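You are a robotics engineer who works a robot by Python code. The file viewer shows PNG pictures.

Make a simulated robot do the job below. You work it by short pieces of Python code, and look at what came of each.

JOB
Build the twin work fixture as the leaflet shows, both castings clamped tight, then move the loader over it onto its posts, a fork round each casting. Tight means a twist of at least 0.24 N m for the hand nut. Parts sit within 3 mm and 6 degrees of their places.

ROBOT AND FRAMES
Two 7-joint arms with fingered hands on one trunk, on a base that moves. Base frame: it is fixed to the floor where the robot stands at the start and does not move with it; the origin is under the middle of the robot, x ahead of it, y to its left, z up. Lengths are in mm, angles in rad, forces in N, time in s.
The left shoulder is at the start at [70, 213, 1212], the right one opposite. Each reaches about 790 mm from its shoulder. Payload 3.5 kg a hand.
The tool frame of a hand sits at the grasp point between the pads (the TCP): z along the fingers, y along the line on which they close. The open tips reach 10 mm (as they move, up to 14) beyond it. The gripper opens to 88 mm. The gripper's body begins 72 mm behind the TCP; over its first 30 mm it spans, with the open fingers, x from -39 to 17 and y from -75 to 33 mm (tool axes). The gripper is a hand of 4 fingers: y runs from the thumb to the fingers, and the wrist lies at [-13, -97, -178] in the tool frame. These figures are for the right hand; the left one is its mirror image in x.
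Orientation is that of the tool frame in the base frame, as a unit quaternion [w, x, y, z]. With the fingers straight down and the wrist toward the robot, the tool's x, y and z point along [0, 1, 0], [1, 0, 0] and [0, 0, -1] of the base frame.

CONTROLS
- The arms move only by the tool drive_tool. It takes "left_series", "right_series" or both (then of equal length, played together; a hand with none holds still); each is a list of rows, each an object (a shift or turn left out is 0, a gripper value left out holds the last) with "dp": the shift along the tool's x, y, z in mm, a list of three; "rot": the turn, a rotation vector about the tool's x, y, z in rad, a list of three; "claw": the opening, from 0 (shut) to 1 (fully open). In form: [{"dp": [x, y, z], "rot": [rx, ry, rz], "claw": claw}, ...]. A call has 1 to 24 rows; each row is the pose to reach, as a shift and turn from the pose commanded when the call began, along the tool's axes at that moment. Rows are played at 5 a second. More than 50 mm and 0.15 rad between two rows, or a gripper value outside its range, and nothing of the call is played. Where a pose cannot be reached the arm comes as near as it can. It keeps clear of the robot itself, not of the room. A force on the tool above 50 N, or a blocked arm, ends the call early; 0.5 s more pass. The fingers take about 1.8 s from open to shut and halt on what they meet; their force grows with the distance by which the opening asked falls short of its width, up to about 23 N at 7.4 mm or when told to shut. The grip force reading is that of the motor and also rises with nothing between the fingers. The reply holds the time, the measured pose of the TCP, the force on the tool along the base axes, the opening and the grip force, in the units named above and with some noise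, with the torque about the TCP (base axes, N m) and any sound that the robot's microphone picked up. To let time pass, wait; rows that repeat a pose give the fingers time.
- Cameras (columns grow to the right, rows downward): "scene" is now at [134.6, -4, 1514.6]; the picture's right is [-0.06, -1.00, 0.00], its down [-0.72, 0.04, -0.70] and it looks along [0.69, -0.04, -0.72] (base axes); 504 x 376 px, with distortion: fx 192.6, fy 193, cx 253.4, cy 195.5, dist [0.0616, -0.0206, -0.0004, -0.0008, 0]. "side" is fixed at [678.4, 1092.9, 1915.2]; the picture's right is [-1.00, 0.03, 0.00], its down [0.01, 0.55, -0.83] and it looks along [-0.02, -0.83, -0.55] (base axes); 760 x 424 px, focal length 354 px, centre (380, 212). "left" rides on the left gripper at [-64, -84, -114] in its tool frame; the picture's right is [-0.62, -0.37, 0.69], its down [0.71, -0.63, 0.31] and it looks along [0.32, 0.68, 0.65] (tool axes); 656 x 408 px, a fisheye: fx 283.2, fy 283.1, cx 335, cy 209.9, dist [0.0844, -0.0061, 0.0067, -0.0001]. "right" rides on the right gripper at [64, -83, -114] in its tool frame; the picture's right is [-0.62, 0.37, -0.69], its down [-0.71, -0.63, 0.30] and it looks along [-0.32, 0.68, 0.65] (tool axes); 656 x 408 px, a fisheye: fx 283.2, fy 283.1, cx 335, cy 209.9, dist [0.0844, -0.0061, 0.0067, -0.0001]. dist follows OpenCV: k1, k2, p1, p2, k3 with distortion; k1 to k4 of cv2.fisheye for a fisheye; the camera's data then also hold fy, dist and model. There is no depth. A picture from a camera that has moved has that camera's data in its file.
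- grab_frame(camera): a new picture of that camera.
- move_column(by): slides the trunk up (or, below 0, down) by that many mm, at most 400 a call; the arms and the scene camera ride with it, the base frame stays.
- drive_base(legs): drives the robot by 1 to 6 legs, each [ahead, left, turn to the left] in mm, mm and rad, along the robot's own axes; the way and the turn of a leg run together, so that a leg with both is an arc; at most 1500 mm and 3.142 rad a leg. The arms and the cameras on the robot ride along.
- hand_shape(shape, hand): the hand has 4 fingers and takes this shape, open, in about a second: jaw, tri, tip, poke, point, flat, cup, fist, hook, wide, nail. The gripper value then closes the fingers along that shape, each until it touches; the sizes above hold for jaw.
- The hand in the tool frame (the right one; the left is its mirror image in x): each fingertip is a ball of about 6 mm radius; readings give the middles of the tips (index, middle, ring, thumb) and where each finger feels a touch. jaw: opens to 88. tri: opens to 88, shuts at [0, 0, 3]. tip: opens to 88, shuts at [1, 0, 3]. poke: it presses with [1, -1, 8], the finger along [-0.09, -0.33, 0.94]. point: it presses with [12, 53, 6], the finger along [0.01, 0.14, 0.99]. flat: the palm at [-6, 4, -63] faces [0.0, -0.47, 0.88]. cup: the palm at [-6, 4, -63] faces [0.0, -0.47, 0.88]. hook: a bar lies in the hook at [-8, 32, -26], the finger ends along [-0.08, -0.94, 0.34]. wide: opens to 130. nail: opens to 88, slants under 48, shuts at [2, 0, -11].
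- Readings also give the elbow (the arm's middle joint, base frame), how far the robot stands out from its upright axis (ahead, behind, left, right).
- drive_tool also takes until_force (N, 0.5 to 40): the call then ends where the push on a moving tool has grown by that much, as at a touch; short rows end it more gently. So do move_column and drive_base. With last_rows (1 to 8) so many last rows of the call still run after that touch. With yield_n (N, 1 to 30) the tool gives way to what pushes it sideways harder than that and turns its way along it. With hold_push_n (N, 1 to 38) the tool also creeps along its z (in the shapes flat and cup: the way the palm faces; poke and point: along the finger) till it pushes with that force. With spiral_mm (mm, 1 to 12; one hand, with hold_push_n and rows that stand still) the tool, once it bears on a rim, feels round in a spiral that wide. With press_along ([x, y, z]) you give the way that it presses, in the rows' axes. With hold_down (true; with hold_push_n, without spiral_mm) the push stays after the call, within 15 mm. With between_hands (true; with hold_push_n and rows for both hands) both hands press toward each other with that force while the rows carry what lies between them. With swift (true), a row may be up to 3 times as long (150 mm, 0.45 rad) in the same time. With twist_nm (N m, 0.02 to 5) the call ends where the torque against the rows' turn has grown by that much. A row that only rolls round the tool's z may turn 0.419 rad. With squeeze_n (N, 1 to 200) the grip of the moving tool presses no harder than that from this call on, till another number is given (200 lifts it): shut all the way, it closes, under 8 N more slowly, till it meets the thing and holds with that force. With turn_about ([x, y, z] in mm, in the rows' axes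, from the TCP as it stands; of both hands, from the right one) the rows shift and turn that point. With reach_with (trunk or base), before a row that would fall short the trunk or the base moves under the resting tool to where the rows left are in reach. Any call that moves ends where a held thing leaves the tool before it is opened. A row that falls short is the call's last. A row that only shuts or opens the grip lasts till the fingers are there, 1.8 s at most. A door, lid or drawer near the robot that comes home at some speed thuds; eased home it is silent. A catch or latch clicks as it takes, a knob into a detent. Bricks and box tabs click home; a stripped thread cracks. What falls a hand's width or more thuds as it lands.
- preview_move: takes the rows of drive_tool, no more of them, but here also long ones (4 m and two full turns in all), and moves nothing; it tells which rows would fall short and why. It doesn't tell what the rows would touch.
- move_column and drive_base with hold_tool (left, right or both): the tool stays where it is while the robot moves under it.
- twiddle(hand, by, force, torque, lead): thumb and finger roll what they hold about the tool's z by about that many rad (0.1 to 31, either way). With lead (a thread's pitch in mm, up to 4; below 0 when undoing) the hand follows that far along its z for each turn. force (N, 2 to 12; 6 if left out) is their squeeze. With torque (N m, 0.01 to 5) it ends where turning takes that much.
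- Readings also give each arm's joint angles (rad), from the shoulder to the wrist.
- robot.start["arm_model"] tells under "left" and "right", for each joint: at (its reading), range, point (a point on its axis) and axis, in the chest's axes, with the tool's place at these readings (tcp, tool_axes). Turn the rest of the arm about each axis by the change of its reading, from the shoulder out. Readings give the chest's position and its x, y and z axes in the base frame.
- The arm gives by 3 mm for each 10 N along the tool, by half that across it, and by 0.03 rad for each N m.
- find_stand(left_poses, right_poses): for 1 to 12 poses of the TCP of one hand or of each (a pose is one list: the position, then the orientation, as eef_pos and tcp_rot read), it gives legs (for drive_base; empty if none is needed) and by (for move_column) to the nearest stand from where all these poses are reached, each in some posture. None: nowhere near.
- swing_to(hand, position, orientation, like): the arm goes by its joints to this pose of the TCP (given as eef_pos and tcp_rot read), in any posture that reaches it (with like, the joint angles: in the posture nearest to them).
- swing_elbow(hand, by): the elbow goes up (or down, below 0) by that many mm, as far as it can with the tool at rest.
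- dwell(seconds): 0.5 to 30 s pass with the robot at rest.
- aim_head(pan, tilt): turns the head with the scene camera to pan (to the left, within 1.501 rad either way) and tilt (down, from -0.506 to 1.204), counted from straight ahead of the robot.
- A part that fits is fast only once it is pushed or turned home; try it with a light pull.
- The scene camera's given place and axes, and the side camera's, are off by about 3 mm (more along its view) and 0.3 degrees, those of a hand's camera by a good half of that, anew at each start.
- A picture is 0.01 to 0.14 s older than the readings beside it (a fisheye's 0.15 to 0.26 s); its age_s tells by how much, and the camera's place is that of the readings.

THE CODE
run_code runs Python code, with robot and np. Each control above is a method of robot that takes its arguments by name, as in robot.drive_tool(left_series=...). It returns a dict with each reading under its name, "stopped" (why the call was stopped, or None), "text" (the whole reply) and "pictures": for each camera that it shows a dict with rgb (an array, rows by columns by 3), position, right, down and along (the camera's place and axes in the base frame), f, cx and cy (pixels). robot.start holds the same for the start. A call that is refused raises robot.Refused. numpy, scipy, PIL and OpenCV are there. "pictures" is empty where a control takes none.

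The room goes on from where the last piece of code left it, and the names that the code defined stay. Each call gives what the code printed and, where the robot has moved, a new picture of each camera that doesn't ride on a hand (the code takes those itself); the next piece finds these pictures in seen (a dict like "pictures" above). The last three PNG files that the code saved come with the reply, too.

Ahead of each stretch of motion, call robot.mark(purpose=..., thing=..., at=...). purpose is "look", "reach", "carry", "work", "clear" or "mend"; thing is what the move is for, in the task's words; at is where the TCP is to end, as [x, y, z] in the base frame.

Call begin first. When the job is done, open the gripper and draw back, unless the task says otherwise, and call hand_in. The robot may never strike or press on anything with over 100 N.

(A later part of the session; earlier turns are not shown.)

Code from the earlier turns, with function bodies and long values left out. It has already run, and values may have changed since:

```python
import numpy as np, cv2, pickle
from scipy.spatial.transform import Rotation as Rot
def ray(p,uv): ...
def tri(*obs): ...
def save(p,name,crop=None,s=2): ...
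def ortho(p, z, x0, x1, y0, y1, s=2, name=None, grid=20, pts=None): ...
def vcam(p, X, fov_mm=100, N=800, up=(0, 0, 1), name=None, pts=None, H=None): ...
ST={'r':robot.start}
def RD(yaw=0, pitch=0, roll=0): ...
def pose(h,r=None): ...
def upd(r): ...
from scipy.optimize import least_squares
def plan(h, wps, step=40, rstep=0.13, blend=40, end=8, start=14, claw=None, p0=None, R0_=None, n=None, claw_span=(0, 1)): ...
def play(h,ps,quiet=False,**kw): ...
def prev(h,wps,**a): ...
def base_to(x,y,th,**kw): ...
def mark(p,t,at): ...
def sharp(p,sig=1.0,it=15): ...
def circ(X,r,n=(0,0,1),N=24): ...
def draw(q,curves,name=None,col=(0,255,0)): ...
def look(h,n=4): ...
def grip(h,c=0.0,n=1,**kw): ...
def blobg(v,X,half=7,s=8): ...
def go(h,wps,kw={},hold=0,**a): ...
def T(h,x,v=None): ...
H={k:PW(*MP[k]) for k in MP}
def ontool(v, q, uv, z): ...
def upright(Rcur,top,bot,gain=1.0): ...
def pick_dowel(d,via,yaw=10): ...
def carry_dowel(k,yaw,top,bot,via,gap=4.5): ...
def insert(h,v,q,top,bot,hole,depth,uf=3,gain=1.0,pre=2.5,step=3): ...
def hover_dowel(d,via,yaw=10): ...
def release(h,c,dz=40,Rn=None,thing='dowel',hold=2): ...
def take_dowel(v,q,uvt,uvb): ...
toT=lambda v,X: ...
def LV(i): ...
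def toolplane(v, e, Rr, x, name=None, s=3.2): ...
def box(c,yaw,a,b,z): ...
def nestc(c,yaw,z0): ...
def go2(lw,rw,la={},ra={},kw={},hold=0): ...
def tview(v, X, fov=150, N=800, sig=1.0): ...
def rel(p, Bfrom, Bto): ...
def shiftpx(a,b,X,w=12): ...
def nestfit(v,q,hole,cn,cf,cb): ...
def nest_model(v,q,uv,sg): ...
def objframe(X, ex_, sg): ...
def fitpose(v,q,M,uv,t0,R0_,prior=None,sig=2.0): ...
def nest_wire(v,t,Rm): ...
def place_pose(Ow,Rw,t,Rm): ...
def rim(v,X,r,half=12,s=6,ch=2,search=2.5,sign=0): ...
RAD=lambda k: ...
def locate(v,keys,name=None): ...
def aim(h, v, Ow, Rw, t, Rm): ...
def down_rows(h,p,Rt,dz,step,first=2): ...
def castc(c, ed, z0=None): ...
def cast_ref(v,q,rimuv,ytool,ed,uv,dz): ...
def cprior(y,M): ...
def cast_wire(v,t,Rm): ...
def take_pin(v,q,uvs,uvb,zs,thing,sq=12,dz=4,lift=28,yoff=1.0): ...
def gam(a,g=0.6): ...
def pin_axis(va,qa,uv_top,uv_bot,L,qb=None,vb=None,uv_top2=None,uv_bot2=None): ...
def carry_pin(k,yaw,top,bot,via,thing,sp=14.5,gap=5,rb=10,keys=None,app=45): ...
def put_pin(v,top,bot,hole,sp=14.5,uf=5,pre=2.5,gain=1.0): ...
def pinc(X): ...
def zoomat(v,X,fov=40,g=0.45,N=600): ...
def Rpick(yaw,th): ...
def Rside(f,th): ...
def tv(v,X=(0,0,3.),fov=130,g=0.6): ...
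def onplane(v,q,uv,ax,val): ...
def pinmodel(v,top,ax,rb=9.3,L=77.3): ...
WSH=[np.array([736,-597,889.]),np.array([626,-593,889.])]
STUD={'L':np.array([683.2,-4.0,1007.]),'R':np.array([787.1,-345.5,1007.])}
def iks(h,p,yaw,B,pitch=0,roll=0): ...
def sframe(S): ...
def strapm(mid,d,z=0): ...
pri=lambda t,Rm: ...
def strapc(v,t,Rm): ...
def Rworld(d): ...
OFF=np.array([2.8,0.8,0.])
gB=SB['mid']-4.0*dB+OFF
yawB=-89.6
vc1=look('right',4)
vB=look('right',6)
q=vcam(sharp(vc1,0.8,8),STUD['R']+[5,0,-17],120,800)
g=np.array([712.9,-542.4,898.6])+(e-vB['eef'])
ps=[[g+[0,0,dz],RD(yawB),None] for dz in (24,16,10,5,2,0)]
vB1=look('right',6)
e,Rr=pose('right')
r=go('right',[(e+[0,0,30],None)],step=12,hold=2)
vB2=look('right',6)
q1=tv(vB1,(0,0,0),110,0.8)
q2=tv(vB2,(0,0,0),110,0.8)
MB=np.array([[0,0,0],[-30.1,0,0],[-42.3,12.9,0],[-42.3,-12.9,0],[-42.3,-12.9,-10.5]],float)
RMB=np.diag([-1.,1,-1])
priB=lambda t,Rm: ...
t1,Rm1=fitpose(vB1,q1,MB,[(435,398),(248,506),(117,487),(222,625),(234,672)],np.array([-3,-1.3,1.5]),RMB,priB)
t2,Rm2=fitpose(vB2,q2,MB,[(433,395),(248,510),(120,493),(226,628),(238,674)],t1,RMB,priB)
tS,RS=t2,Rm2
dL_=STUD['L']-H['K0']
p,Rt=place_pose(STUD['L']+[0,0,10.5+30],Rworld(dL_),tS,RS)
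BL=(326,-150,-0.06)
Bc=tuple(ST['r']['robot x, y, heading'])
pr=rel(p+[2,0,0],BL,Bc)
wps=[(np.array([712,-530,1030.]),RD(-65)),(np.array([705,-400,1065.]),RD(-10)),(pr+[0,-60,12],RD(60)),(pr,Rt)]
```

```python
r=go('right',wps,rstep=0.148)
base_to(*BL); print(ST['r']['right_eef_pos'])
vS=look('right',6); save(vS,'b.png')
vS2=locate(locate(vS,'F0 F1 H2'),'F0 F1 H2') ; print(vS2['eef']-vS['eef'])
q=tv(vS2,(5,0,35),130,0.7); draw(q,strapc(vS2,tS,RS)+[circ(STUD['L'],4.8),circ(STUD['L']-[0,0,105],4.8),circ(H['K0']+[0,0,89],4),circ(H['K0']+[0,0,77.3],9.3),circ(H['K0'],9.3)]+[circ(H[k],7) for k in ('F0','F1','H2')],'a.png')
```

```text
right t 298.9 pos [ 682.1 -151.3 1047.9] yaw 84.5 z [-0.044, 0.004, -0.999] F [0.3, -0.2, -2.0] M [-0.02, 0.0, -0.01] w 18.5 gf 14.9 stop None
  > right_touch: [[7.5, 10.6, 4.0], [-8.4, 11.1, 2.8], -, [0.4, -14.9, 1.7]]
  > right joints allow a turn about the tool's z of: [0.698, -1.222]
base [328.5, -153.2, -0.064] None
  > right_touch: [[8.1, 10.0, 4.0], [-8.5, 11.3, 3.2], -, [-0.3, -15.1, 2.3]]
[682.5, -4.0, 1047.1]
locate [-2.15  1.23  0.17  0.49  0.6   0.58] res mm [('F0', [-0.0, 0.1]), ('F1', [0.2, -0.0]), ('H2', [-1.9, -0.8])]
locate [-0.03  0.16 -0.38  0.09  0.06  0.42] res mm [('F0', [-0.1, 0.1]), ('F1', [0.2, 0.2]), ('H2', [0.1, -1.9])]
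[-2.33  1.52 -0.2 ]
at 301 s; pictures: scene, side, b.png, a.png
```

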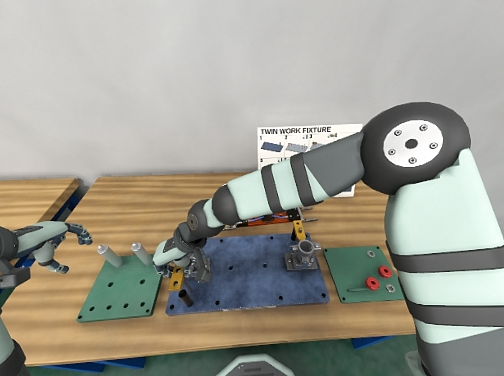

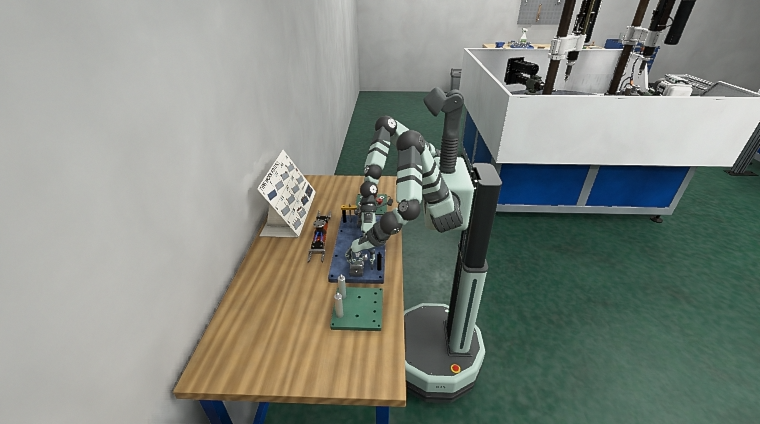

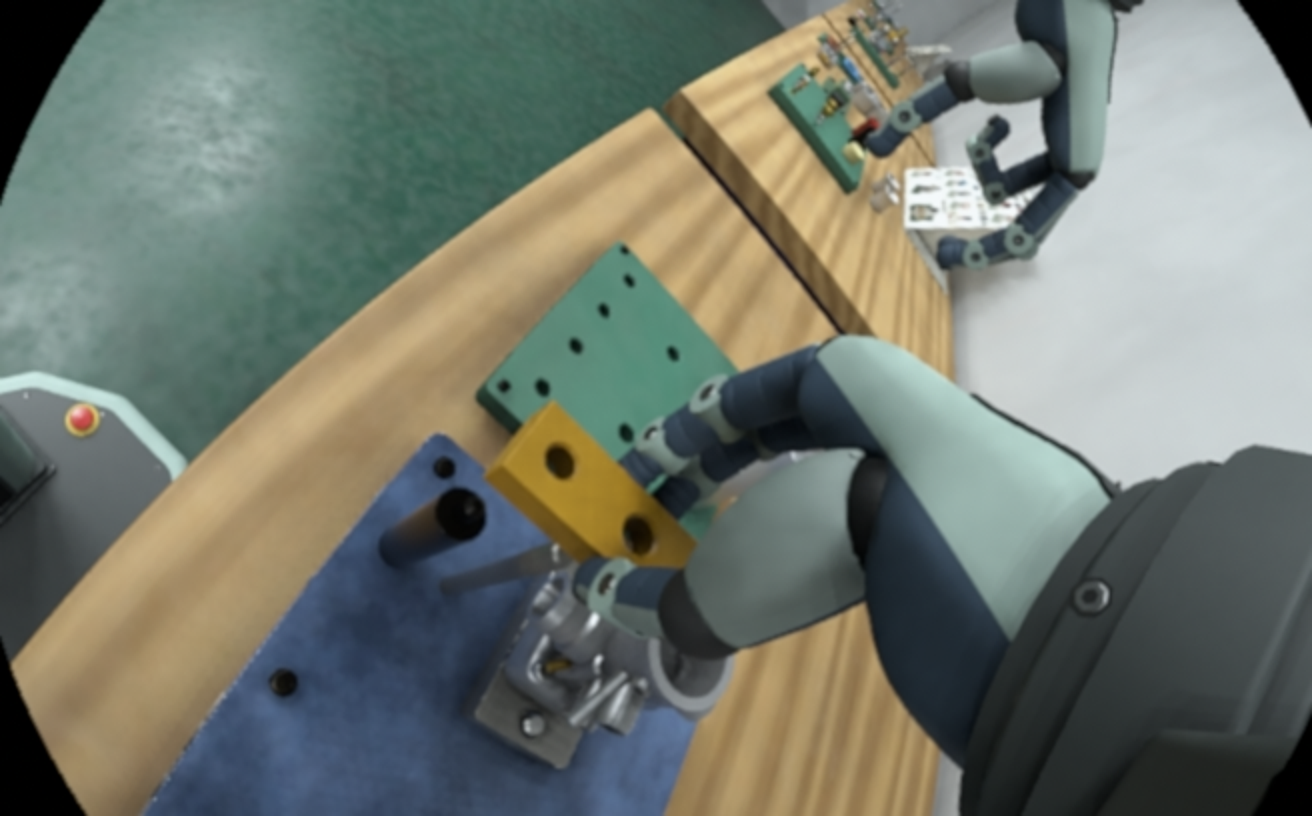

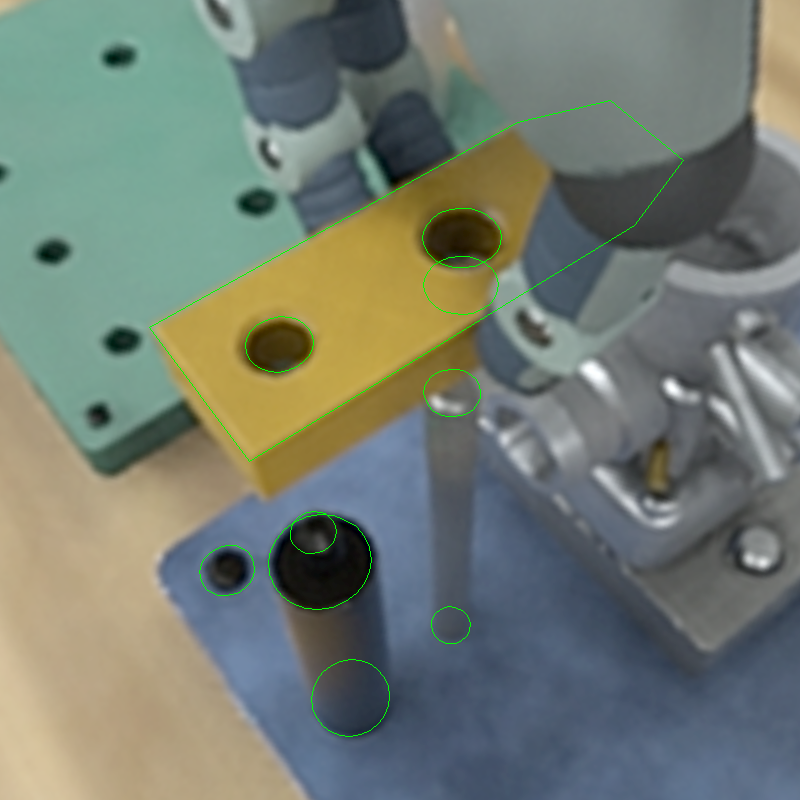

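```python
p,Rt=aim('right',vS2,STUD['L']+[-0.2,0,10.5+3],Rworld(dL_),tS,RS)
ps=plan('right',[(p,Rt)],step=10); ps+=[list(ps[-1])]
ps+=[[p-[0,0,3*(i+1)],Rt,None] for i in range(11)]
r=play('right',ps,until_force=4)
vS3=look('right',6); vS3=locate(locate(vS3,'F0 F1'),'F0 F1')
print('strap top at',T('',tS,vS3))
q=tv(vS3,(5,0,15),120,0.8); draw(q,strapc(vS3,tS,RS)+[circ(STUD['L'],4.8),circ(H['K0']+[0,0,89],4)],'a.png')
```

```text
right t 303.4 pos [ 682.5   -3.  1020. ] yaw 84.7 z [-0.042, 0.006, -0.999] F [0.4, 1.3, 0.2] M [0.0, -0.04, 0.01] w 16.8 gf 15.0 stop stopped in row 8 (right hand): the force on the tool changed by as much as was asked; the commanded pose now lies on the row's line, as far along as the tool got
  > right_touch: [[8.0, 11.4, 4.8], [-7.7, 12.3, 3.1], -, [-0.9, -15.0, 3.5]]
  > right joints allow a turn about the tool's z of: [0.698, -1.222]
  > stopped in row 8 (right hand): the force on the tool changed by as much as was asked; the commanded pose now lies on the row's line, as far along as the tool got
locate [-3.71  0.15 -0.43  0.09  0.85 -0.67] res mm [('F0', [-0.2, 0.1]), ('F1', [0.2, -0.0])]
locate [-0.06  0.03 -0.1   0.06  0.05 -0.61] res mm [('F0', [-0.2, 0.0]), ('F1', [0.1, -0.0])]
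strap top at [ 683.14   -4.64 1018.17]
at 303 s; pictures: scene, side, a.png
```

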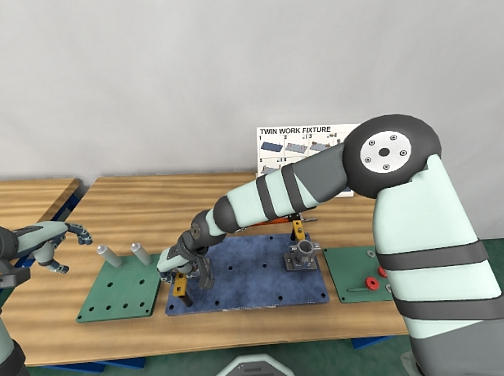

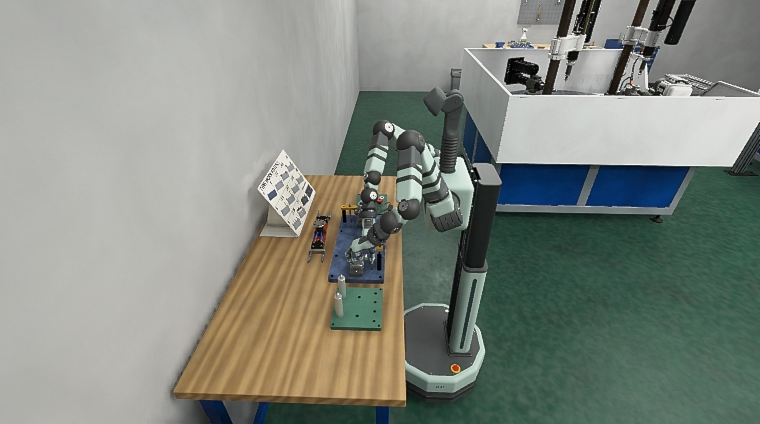

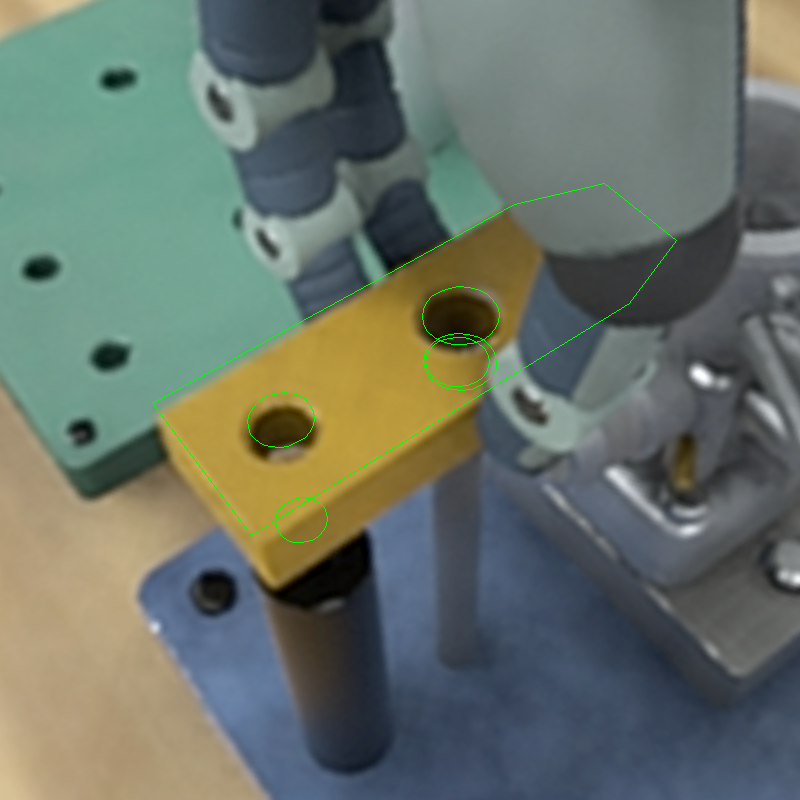

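```python
vl=look('left',8); vl2=locate(locate(vl,'F0 F1 H2 F2'),'F0 F1 H2 F2 H3')
q3=tv(vS3,(0,0,0),110,0.8); draw(q3,[],'a.png')
qL=vcam(sharp(vl2,0.8,8),STUD['L']+[-10,0,-10],110,800); qL['rgb']=gam(qL['rgb'],0.7)
draw(qL,strapc(vS3,tS,RS)+[circ(STUD['L'],4.8),circ(STUD['L']-[0,0,105],4.8),circ(H['K0']+[0,0,89],4),circ(H['K0']+[0,0,77.3],9.3)],'b.png'); draw(qL,[],'c.png')
```

```text
locate [ 0.14 -0.43 -0.13  0.81 -0.5   0.91] res mm [('F0', [0.0, -0.1]), ('F1', [4.3, 2.5]), ('H2', [-1.6, 3.3]), ('F2', [-0.3, -2.0])]
locate [-0.15 -0.28  0.32  0.3  -0.35  2.24] res mm [('F0', [0.2, -0.4]), ('F1', [4.5, 3.0]), ('H2', [-1.0, 3.1]), ('F2', [-0.1, -2.8]), ('H3', [-4.4, -0.6])]
at 303 s; pictures: a.png, b.png, c.png
```

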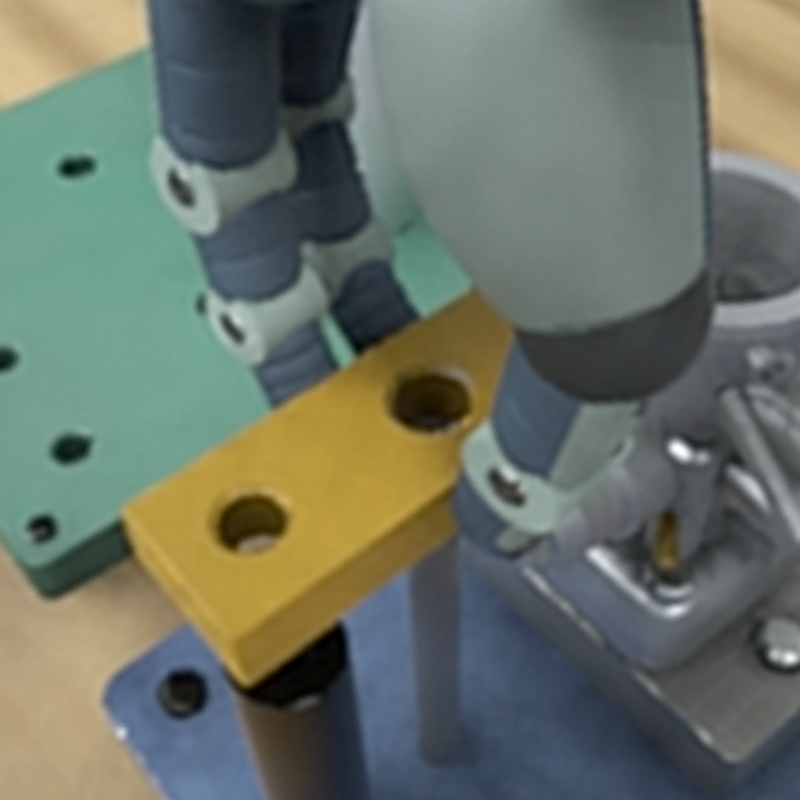

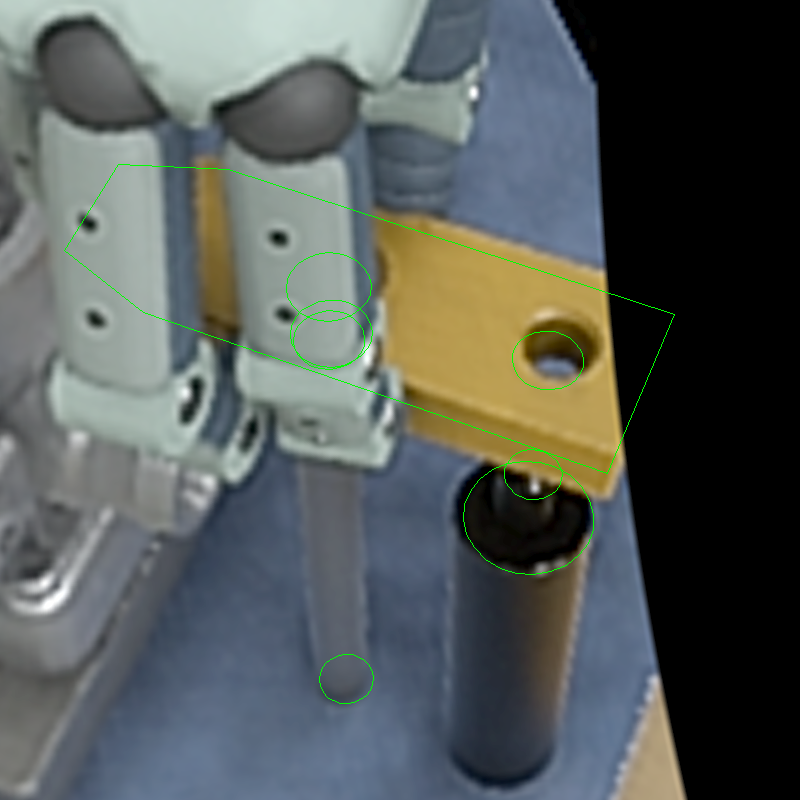

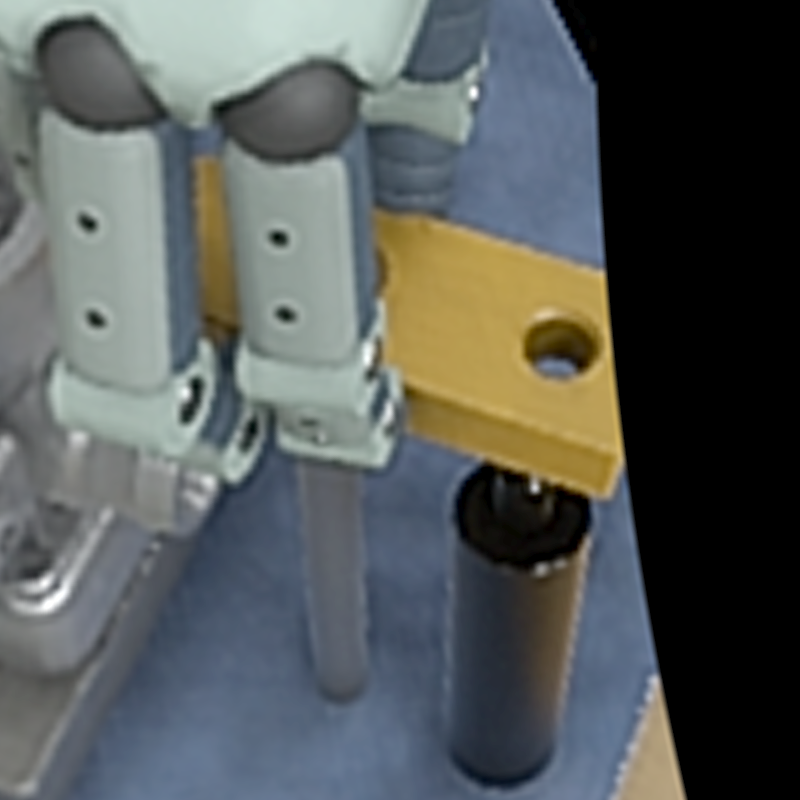

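```python
vS4=locate(locate(vS3,'F0 F1'),'F0 F1'); print(vS4['eef'],vS3['eef'],ST['r']['right_eef_pos'])
qq=tv(vS3,(5,0,60),130,0.7); draw(qq,[circ(STUD['L']-[0,0,105],4.8),circ(H['K0']+[0,0,77.3],9.3),circ(H['K0'],9.3)]+[circ(H[k],7) for k in ('F0','F1')],'a.png')
for a,b in [((252,522),(567,348)),((124,510),(622,462)),((133,551),(615,502)),((431,402),(351,273))]:
    X,er=tri((q3,a),(qL,b)); print(X,er,toT(vS3,X))
t3,Rm3=fitpose(vS3,q3,MB,[(431,402),(252,522),(124,510),(235,641),(246,686)],t1,RMB,priB)
print(np.degrees(Rot.from_matrix(Rm3@RMB.T).as_rotvec()))
```

```text
locate [-0.02  0.01 -0.06  0.05  0.02 -0.5 ] res mm [('F0', [-0.1, 0.0]), ('F1', [0.1, -0.0])]
locate [-0.02  0.01 -0.02  0.05  0.01 -0.42] res mm [('F0', [-0.1, 0.0]), ('F1', [0.1, -0.0])]
[ 678.75   -2.91 1019.35] [ 678.72   -2.88 1019.42] [682.5, -3.0, 1020.0]
[ 651.35   -4.52 1018.92] [0.3, 0.3] [27.05 -4.16  1.7 ]
[ 640.62    9.17 1018.03] [0.4, 0.4] [38.95  8.47  3.13]
[ 640.26    9.52 1008.8 ] [0.1, 0.1] [38.94  8.77 12.36]
[ 680.9    -6.49 1019.99] [0.3, 0.3] [-2.48 -3.39 -0.68]
t [-4.41 -1.44  2.13] rot deg [  3.43 176.48   0.77] rms px 1.6654549942342685 sd [0.21 0.35 0.53 1.54 1.73 0.93]
[ 0.5  -3.48 -2.22]
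at 303 s; pictures: a.png
```

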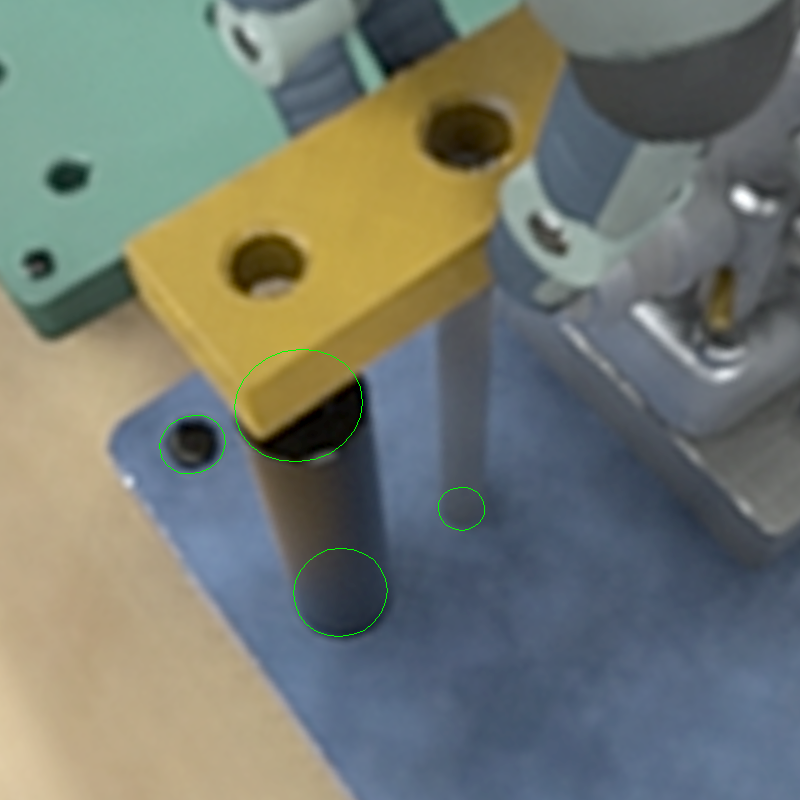

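```python
e,Rr=pose('right'); mid_t=np.array([-3.3,-2.9,0.3])
Rn=Rot.from_rotvec(np.radians(1.5)*np.array([0.06,1,0])).as_matrix()@Rr
print((Rn-Rr)@np.array([30,0,0.]))
p=e+Rr@mid_t-Rn@mid_t+[1.5,1.8,3]
ps=[[e+[0,0,2.5],Rr,None],[p,Rn,None],[p,Rn,None]]+[[p-[0,0,3*(i+1)],Rn,None] for i in range(11)]
r=play('right',ps,until_force=4)
vS5=look('right',6); vS5=locate(locate(vS5,'F0 F1'),'F0 F1')
print('strap top at',T('',mid_t,vS5))
q=tv(vS5,(5,0,15),120,0.8); draw(q,[circ(STUD['L'],4.8),circ(H['K0']+[0,0,89],4)],'a.png')
vl=look('left',6); qL=vcam(sharp(vl,0.8,8),STUD['L']+[-10,0,-20],110,800); qL['rgb']=gam(qL['rgb'],0.7); draw(qL,[],'b.png')
```

```text
[ 0.04 -0.    0.79]
right t 307.0 pos [682.1  -1.  992.2] yaw 84.7 z [-0.064, 0.005, -0.998] F [0.3, 2.5, 0.1] M [0.03, -0.06, 0.03] w 17.3 gf 15.3 stop stopped in row 14 (right hand): the force on the tool changed by as much as was asked; the commanded pose now lies on the row's line, as far along as the tool got
  > right_touch: [[8.2, 10.3, 4.5], [-8.3, 10.9, 2.9], -, [0.4, -14.7, 2.9]]
  > right joints allow a turn about the tool's z of: [0.698, -1.047]
  > stopped in row 14 (right hand): the force on the tool changed by as much as was asked; the commanded pose now lies on the row's line, as far along as the tool got
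locate [-1.97  0.02 -0.36  0.05  0.65 -1.03] res mm [('F0', [-0.2, 0.0]), ('F1', [0.2, -0.0])]
locate [-0.06  0.01 -0.06  0.1   0.03 -0.99] res mm [('F0', [-0.2, 0.0]), ('F1', [0.1, -0.0])]
strap top at [683.14  -4.27 991.23]
at 307 s; pictures: scene, side, a.png, b.png
```

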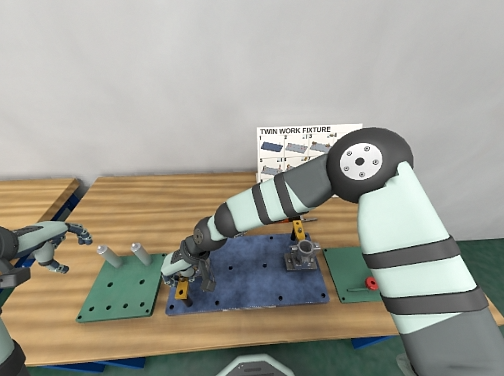

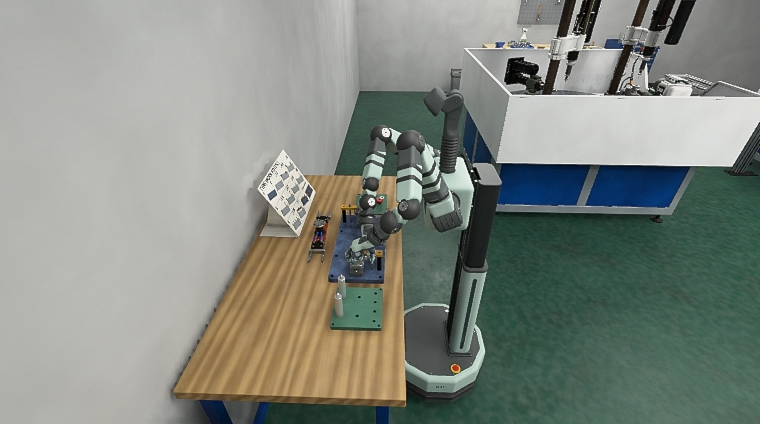

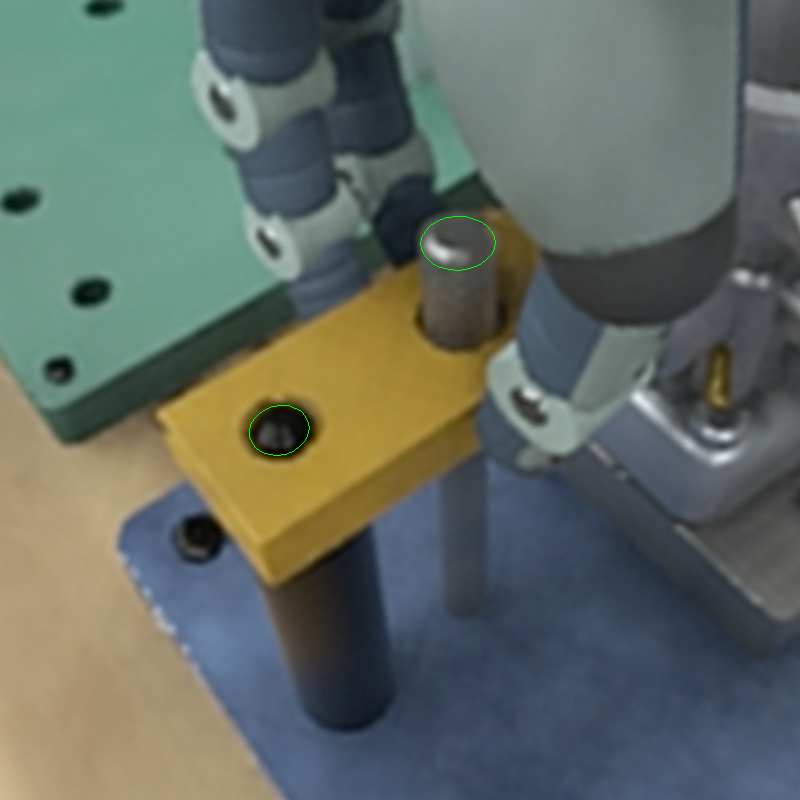

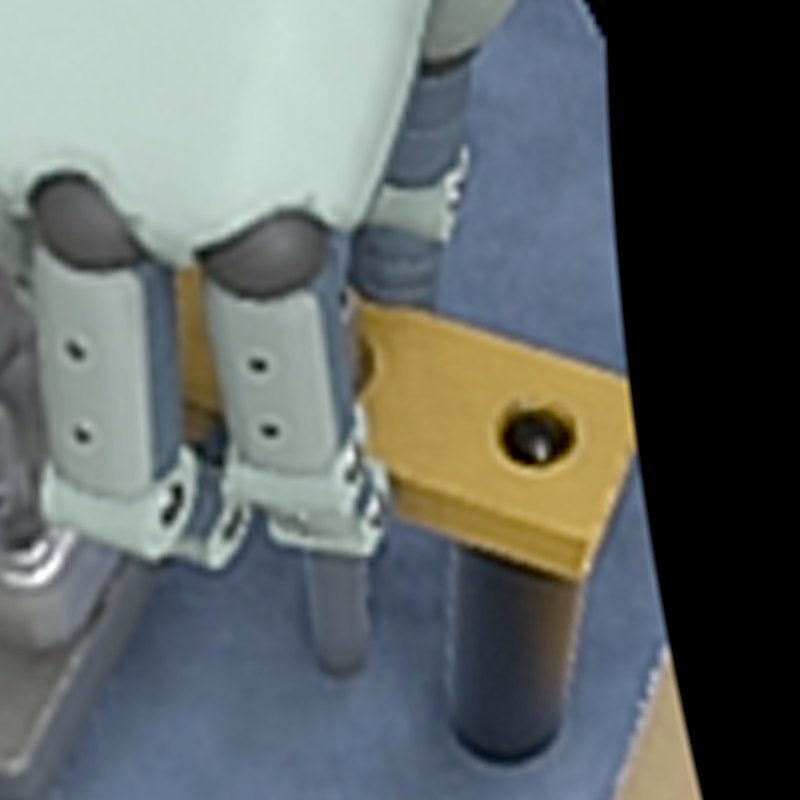

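```python
e,Rr=pose('right')
mark('clear','strap',e+[0,0,55]); grip('right',0.43,1)
go('right',[(e+[0,0,60],None)],step=25,hold=1)
vc2=look('right',4)
mark('reach','washer',WSH[0])
r=upd(robot.hand_shape(shape='nail',hand='right')); print(r['right_fingertips'],r['right_grip_width'])
wps=[(np.array([690,-150,1075.]),RD(80)),(np.array([715,-440,1070.]),RD(65)),(WSH[0]+OFF+[0,0,70],RD(60)),(WSH[0]+OFF+[0,0,36],RD(60))]
r=go('right',wps,claw=34/88,hold=2,step=48)
print(r['right_fingertips'],r['right_grip_width'])
vW=look('right',6)
q=vcam(sharp(vc2,0.8,8),STUD['L']+[-5,0,-17],120,800); q['rgb']=gam(q['rgb'],0.7); draw(q,[],'a.png')
ortho(sharp(vW,0.8,8),889,690,790,-650,-550,8,'b.png',10); draw(tv(vW,(0,0,15),130,0.8),[],'c.png')
```

```text
right t 308.6 pos [681.7  -1.4 992.1] yaw 84.7 z [-0.064, 0.005, -0.998] F [-0.5, 0.9, -0.6] M [0.03, 0.01, 0.0] w 38.1 gf 0.0 stop None
  > right joints allow a turn about the tool's z of: [0.698, -1.047]
  tips [[7.7, 25.2, 3.1], [-7.5, 25.1, 2.6], [-21.4, -5.7, -47.4], [-1.0, -26.5, 3.7]]
right t 309.8 pos [ 682.1   -0.4 1051. ] yaw 84.7 z [-0.064, 0.005, -0.998] F [-0.9, 0.1, 0.0] M [0.04, 0.01, -0.01] w 38.2 gf 0.0 stop None
  > right joints allow a turn about the tool's z of: [0.698, -1.222]
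[[0.6, 46.3, 3.4], [-6.6, -3.6, -35.9], [-21.1, -6.1, -45.8], [-0.3, -50.0, 0.1]] 79.6
right t 315.8 pos [ 739.8 -597.6  922.5] yaw 59.9 z [-0.0, 0.006, -1.0] F [0.0, 0.2, 0.0] M [-0.01, 0.0, 0.0] w 34.7 gf 0.1 stop None
  > right joints allow a turn about the tool's z of: [5.236, -2.443]
[[1.2, 22.5, -11.0], [-7.4, -3.3, -40.3], [-21.1, -6.1, -45.8], [1.7, -24.2, -12.4]] 34.7
at 316 s; pictures: scene, side, a.png, b.png, c.png
```

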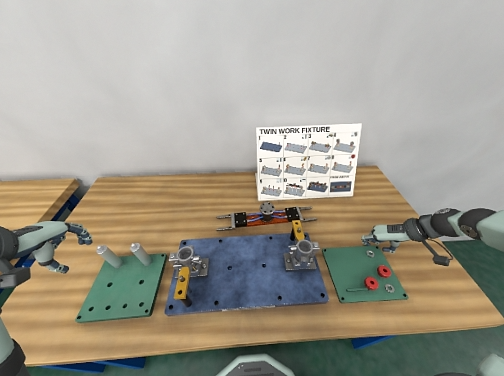

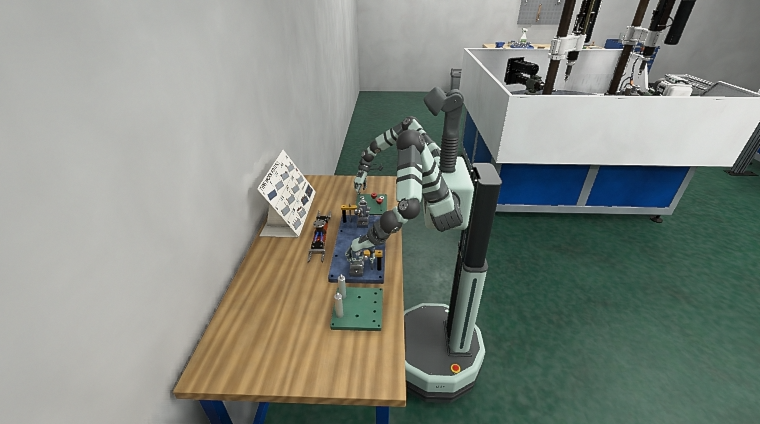

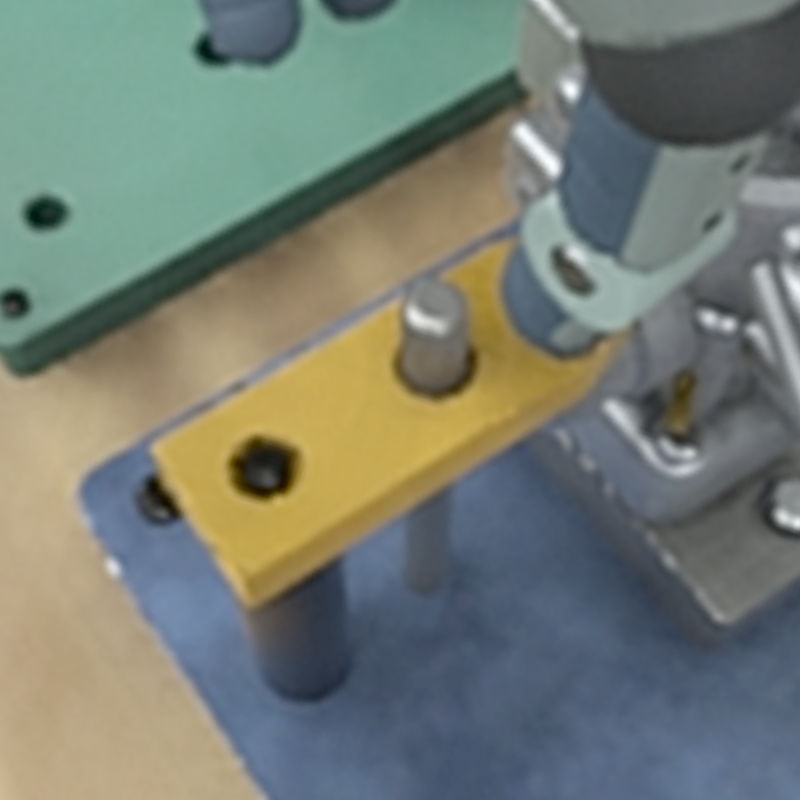

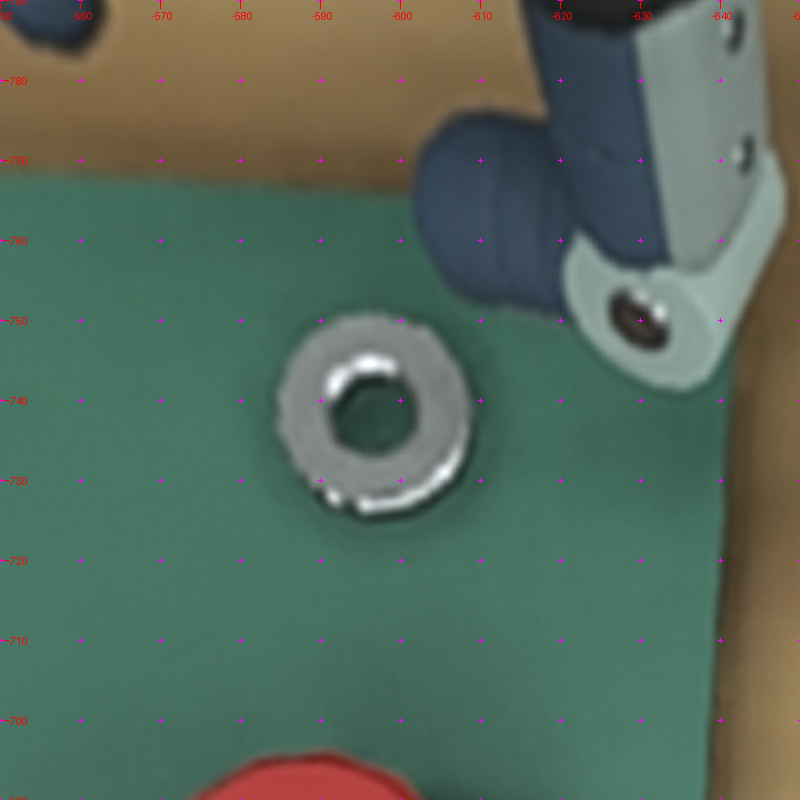

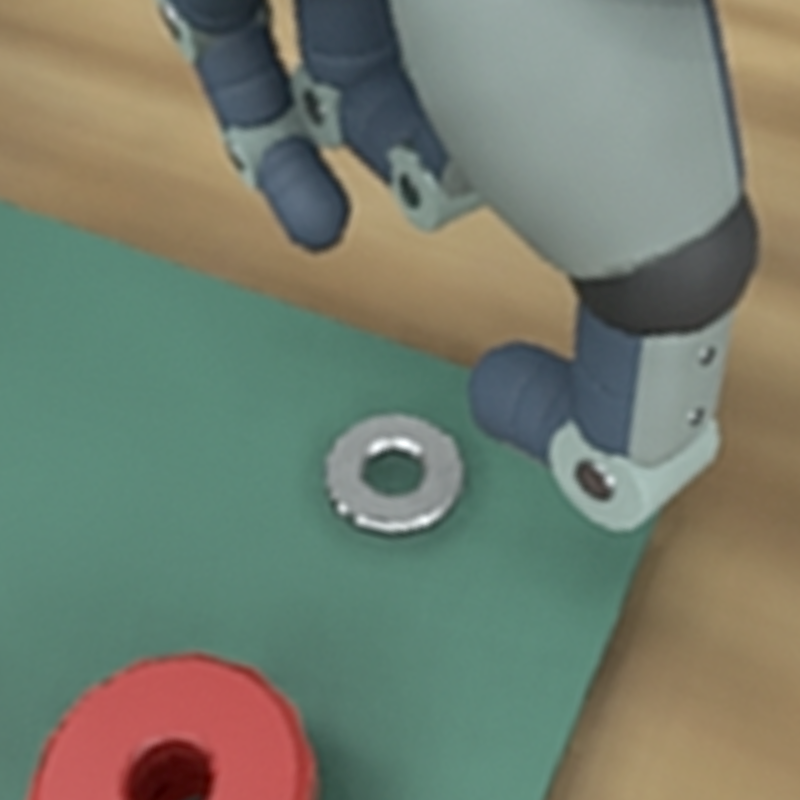

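```python
def take_washer(W,v,yaw):
    e,Rr=pose('right'); Rw_=RD(yaw); g=np.array([W[0],W[1],886.])-Rw_@np.array([1.5,-0.8,0])+(e-v['eef'])
    ps=[[g+[0,0,dz],Rw_,None] for dz in (26,16,8,3,0,-2,-4,-6,-8)]
    r=play('right',ps,until_force=2.5); print(r['right_fingertips'],r.get('right_touch'))
    return r
r=take_washer(np.array([739,-596.5]),vW,60)
vW1=look('right',4); draw(tv(vW1,(0,0,-5),90,0.8),[],'a.png')
```

```text
right t 318.7 pos [ 739.5 -595.5  884.3] yaw 60.0 z [-0.001, -0.002, -1.0] F [0.6, 0.2, 1.0] M [0.03, -0.01, 0.01] w 34.7 gf 0.0 stop stopped in row 9 (right hand): the force on the tool changed by as much as was asked; the commanded pose now lies on the row's line, as far along as the tool got
  > right_touch: [[4.2, 20.1, -3.9], -, -, -]
  > right joints allow a turn about the tool's z of: [5.236, -2.443]
  > stopped in row 9 (right hand): the force on the tool changed by as much as was asked; the commanded pose now lies on the row's line, as far along as the tool got
[[1.2, 22.5, -11.0], [-7.4, -3.3, -40.3], [-21.1, -6.1, -45.8], [1.7, -24.2, -12.4]] [[4.2, 20.1, -3.9], None, None, None]
at 319 s; pictures: scene, side, a.png
```

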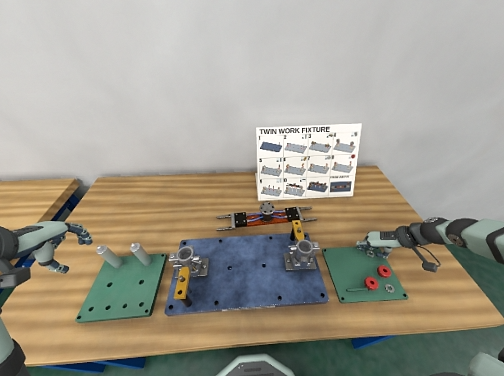

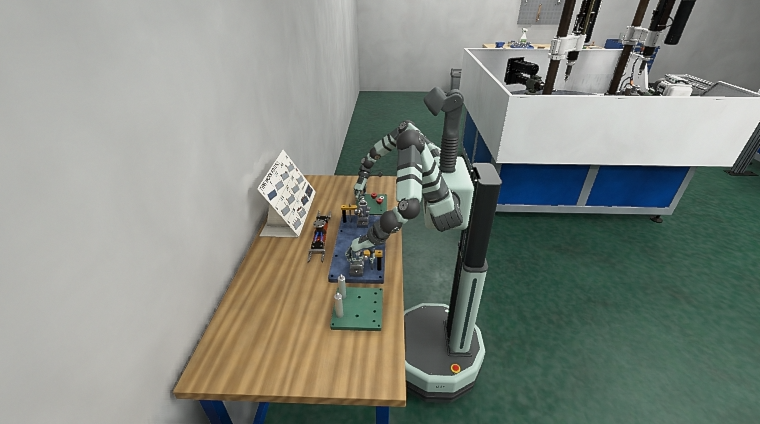

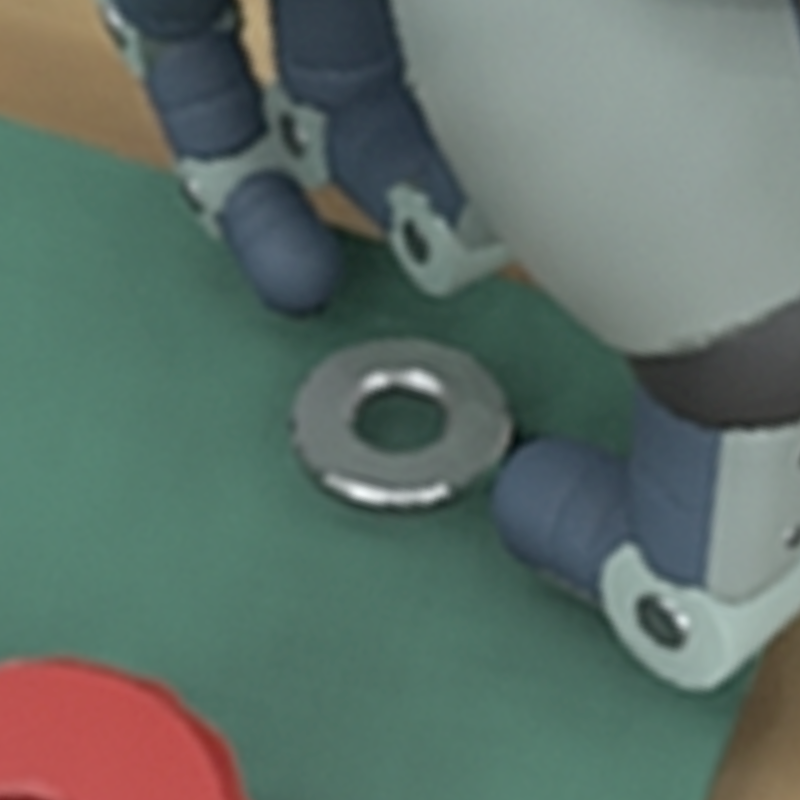

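```python
q=tv(vW1,(0,0,-5),90,0.8)
for zz in (-5,-6.3,-7.5): print(ontool(vW1,q,(400,415),zz), np.linalg.norm(ontool(vW1,q,(292,420),zz)-ontool(vW1,q,(514,420),zz)))
print(ontool(vW1,q,(305,312),-3.9))
```

```text
[ 1.39 -1.84 -5.  ] 24.631006693792852
[ 2.12 -2.81 -6.3 ] 24.342931781891462
[ 2.79 -3.71 -7.5 ] 24.077016478597855
[-0.29 19.51 -3.9 ]
at 319 s; pictures: none, as the robot has not moved
```

```python
r=grip('right',0.0,2,squeeze_n=5,hold_push_n=3)
e,Rr=pose('right'); mark('carry','washer',STUD['R']+[0,0,-18])
r=play('right',[[e+[0,0,8*(i+1)],Rr,None] for i in range(4)]+[[e+[0,0,32],Rr,None]]*2); print(r['right_fingertips'])
vW2=look('right',6); q2=tv(vW2,(0,0,-5),70,0.8); draw(q2,[],'a.png')
```

```text
right t 320.6 pos [ 739.6 -595.3  884.8] yaw 60.0 z [-0.001, -0.002, -1.0] F [-1.3, -1.1, 4.2] M [-0.01, -0.02, 0.01] w 17.5 gf 5.4 stop None
  > right_touch: [[4.1, 11.6, -5.8], -, -, [3.3, -13.0, -7.1]]
  > right joints allow a turn about the tool's z of: [5.236, -2.443]
  tips [[2.1, 14.5, -10.3], [-7.4, -2.6, -47.3], [-21.3, -5.4, -52.1], [1.6, -16.8, -11.0]]
right t 321.9 pos [ 740.2 -595.   914.4] yaw 60.0 z [-0.002, -0.001, -1.0] F [-0.4, 1.3, -0.7] M [0.01, 0.04, 0.01] w 16.8 gf 5.0 stop None
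  > right_touch: [[3.6, 10.9, -3.9], -, -, [4.3, -12.9, -6.4]]
  > right joints allow a turn about the tool's z of: [5.236, -2.443]
[[2.1, 14.5, -10.3], [-7.4, -2.6, -47.3], [-21.0, -5.6, -52.8], [1.6, -16.8, -11.0]]
at 322 s; pictures: scene, side, a.png
```

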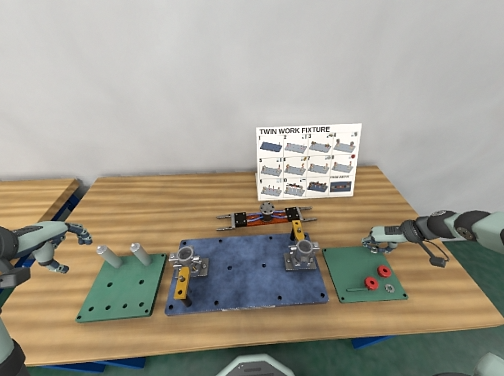

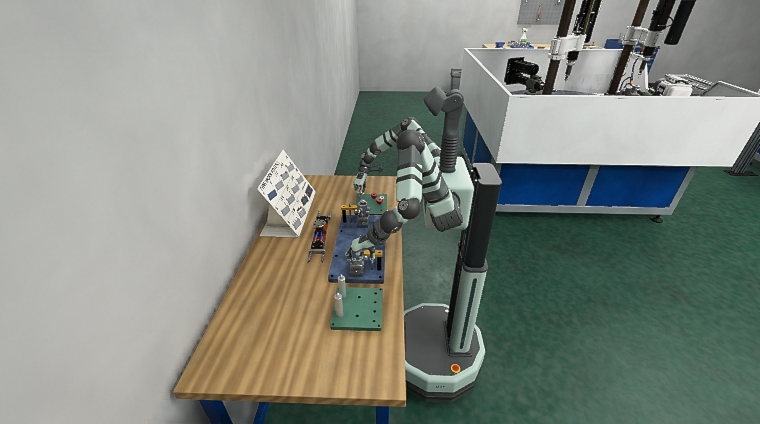

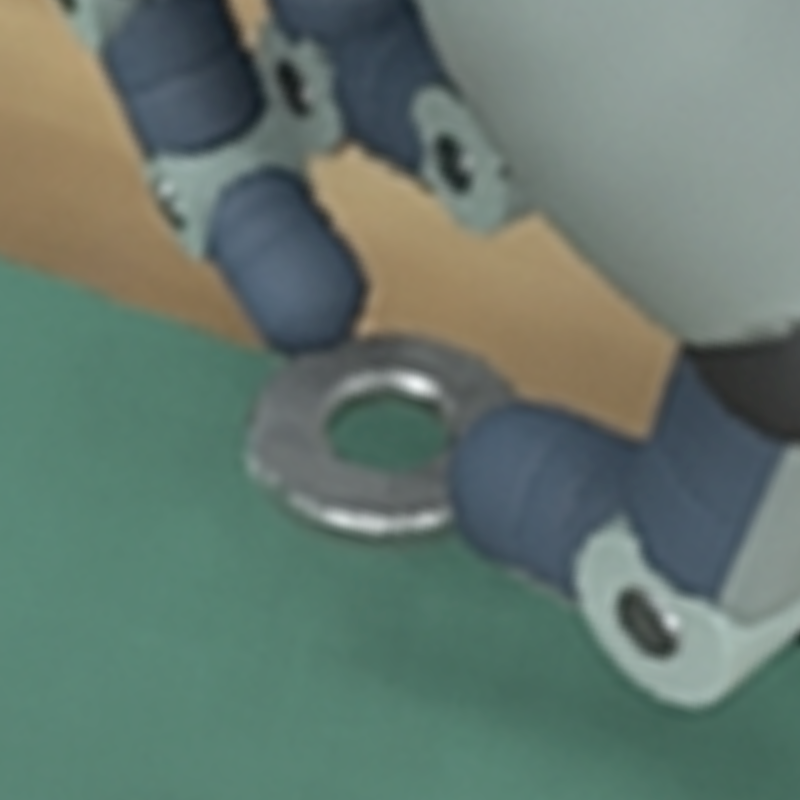

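```python
def fitring(v,q,outer,inner,t0,ro=12.0,ri=5.9,ypri=None):
    def f(x):
        n=Rot.from_rotvec([x[3]*1e-2,x[4]*1e-2,0]).as_matrix()[:,2]; res=[]
        o=v['Rt'].T@(q['position']-v['eef'])
        for pts,r_ in ((outer,ro),(inner,ri)):
            for uv in pts:
                d=v['Rt'].T@ray(q,uv)[0]; P=o+d*((x[:3]-o)@n)/(d@n); res.append((np.linalg.norm(P-x[:3])-r_)/0.25)
        if ypri is not None: res.append((x[1]-ypri)/0.5)
        return np.array(res)
    s=least_squares(f,np.r_[t0,0,0]); n=Rot.from_rotvec([s.x[3]*1e-2,s.x[4]*1e-2,0]).as_matrix()[:,2]
    print('c',s.x[:3],'tilt deg',np.degrees(s.x[3:]*1e-2),'res',(s.fun*0.25).round(1)); return s.x[:3],n
qm=tv(vW1,(0,0,-5),70,0.8); draw(qm,[],'b.png')
cW,nW=fitring(vW2,q2,[(247,445),(395,335),(380,524),(290,362),(500,378),(290,498),(440,516)],[(322,428),(395,370),(385,472),(435,385),(345,388),(340,460)],np.array([3,-1.4,-6]),ypri=-1.4)
draw(q2,[circ(T('',cW,vW2),12,vW2['Rt']@nW),circ(T('',cW,vW2),5.9,vW2['Rt']@nW)],'a.png')
```

```text
c [ 2.39 -1.27 -4.78] tilt deg [3.26 1.13] res [ 0.2 -0.5 -0.  -0.1 -0.6 -0.   0.  -0.3  0.9  0.1  0.4 -0.1  0.1  0.1]
at 322 s; pictures: b.png, a.png
```

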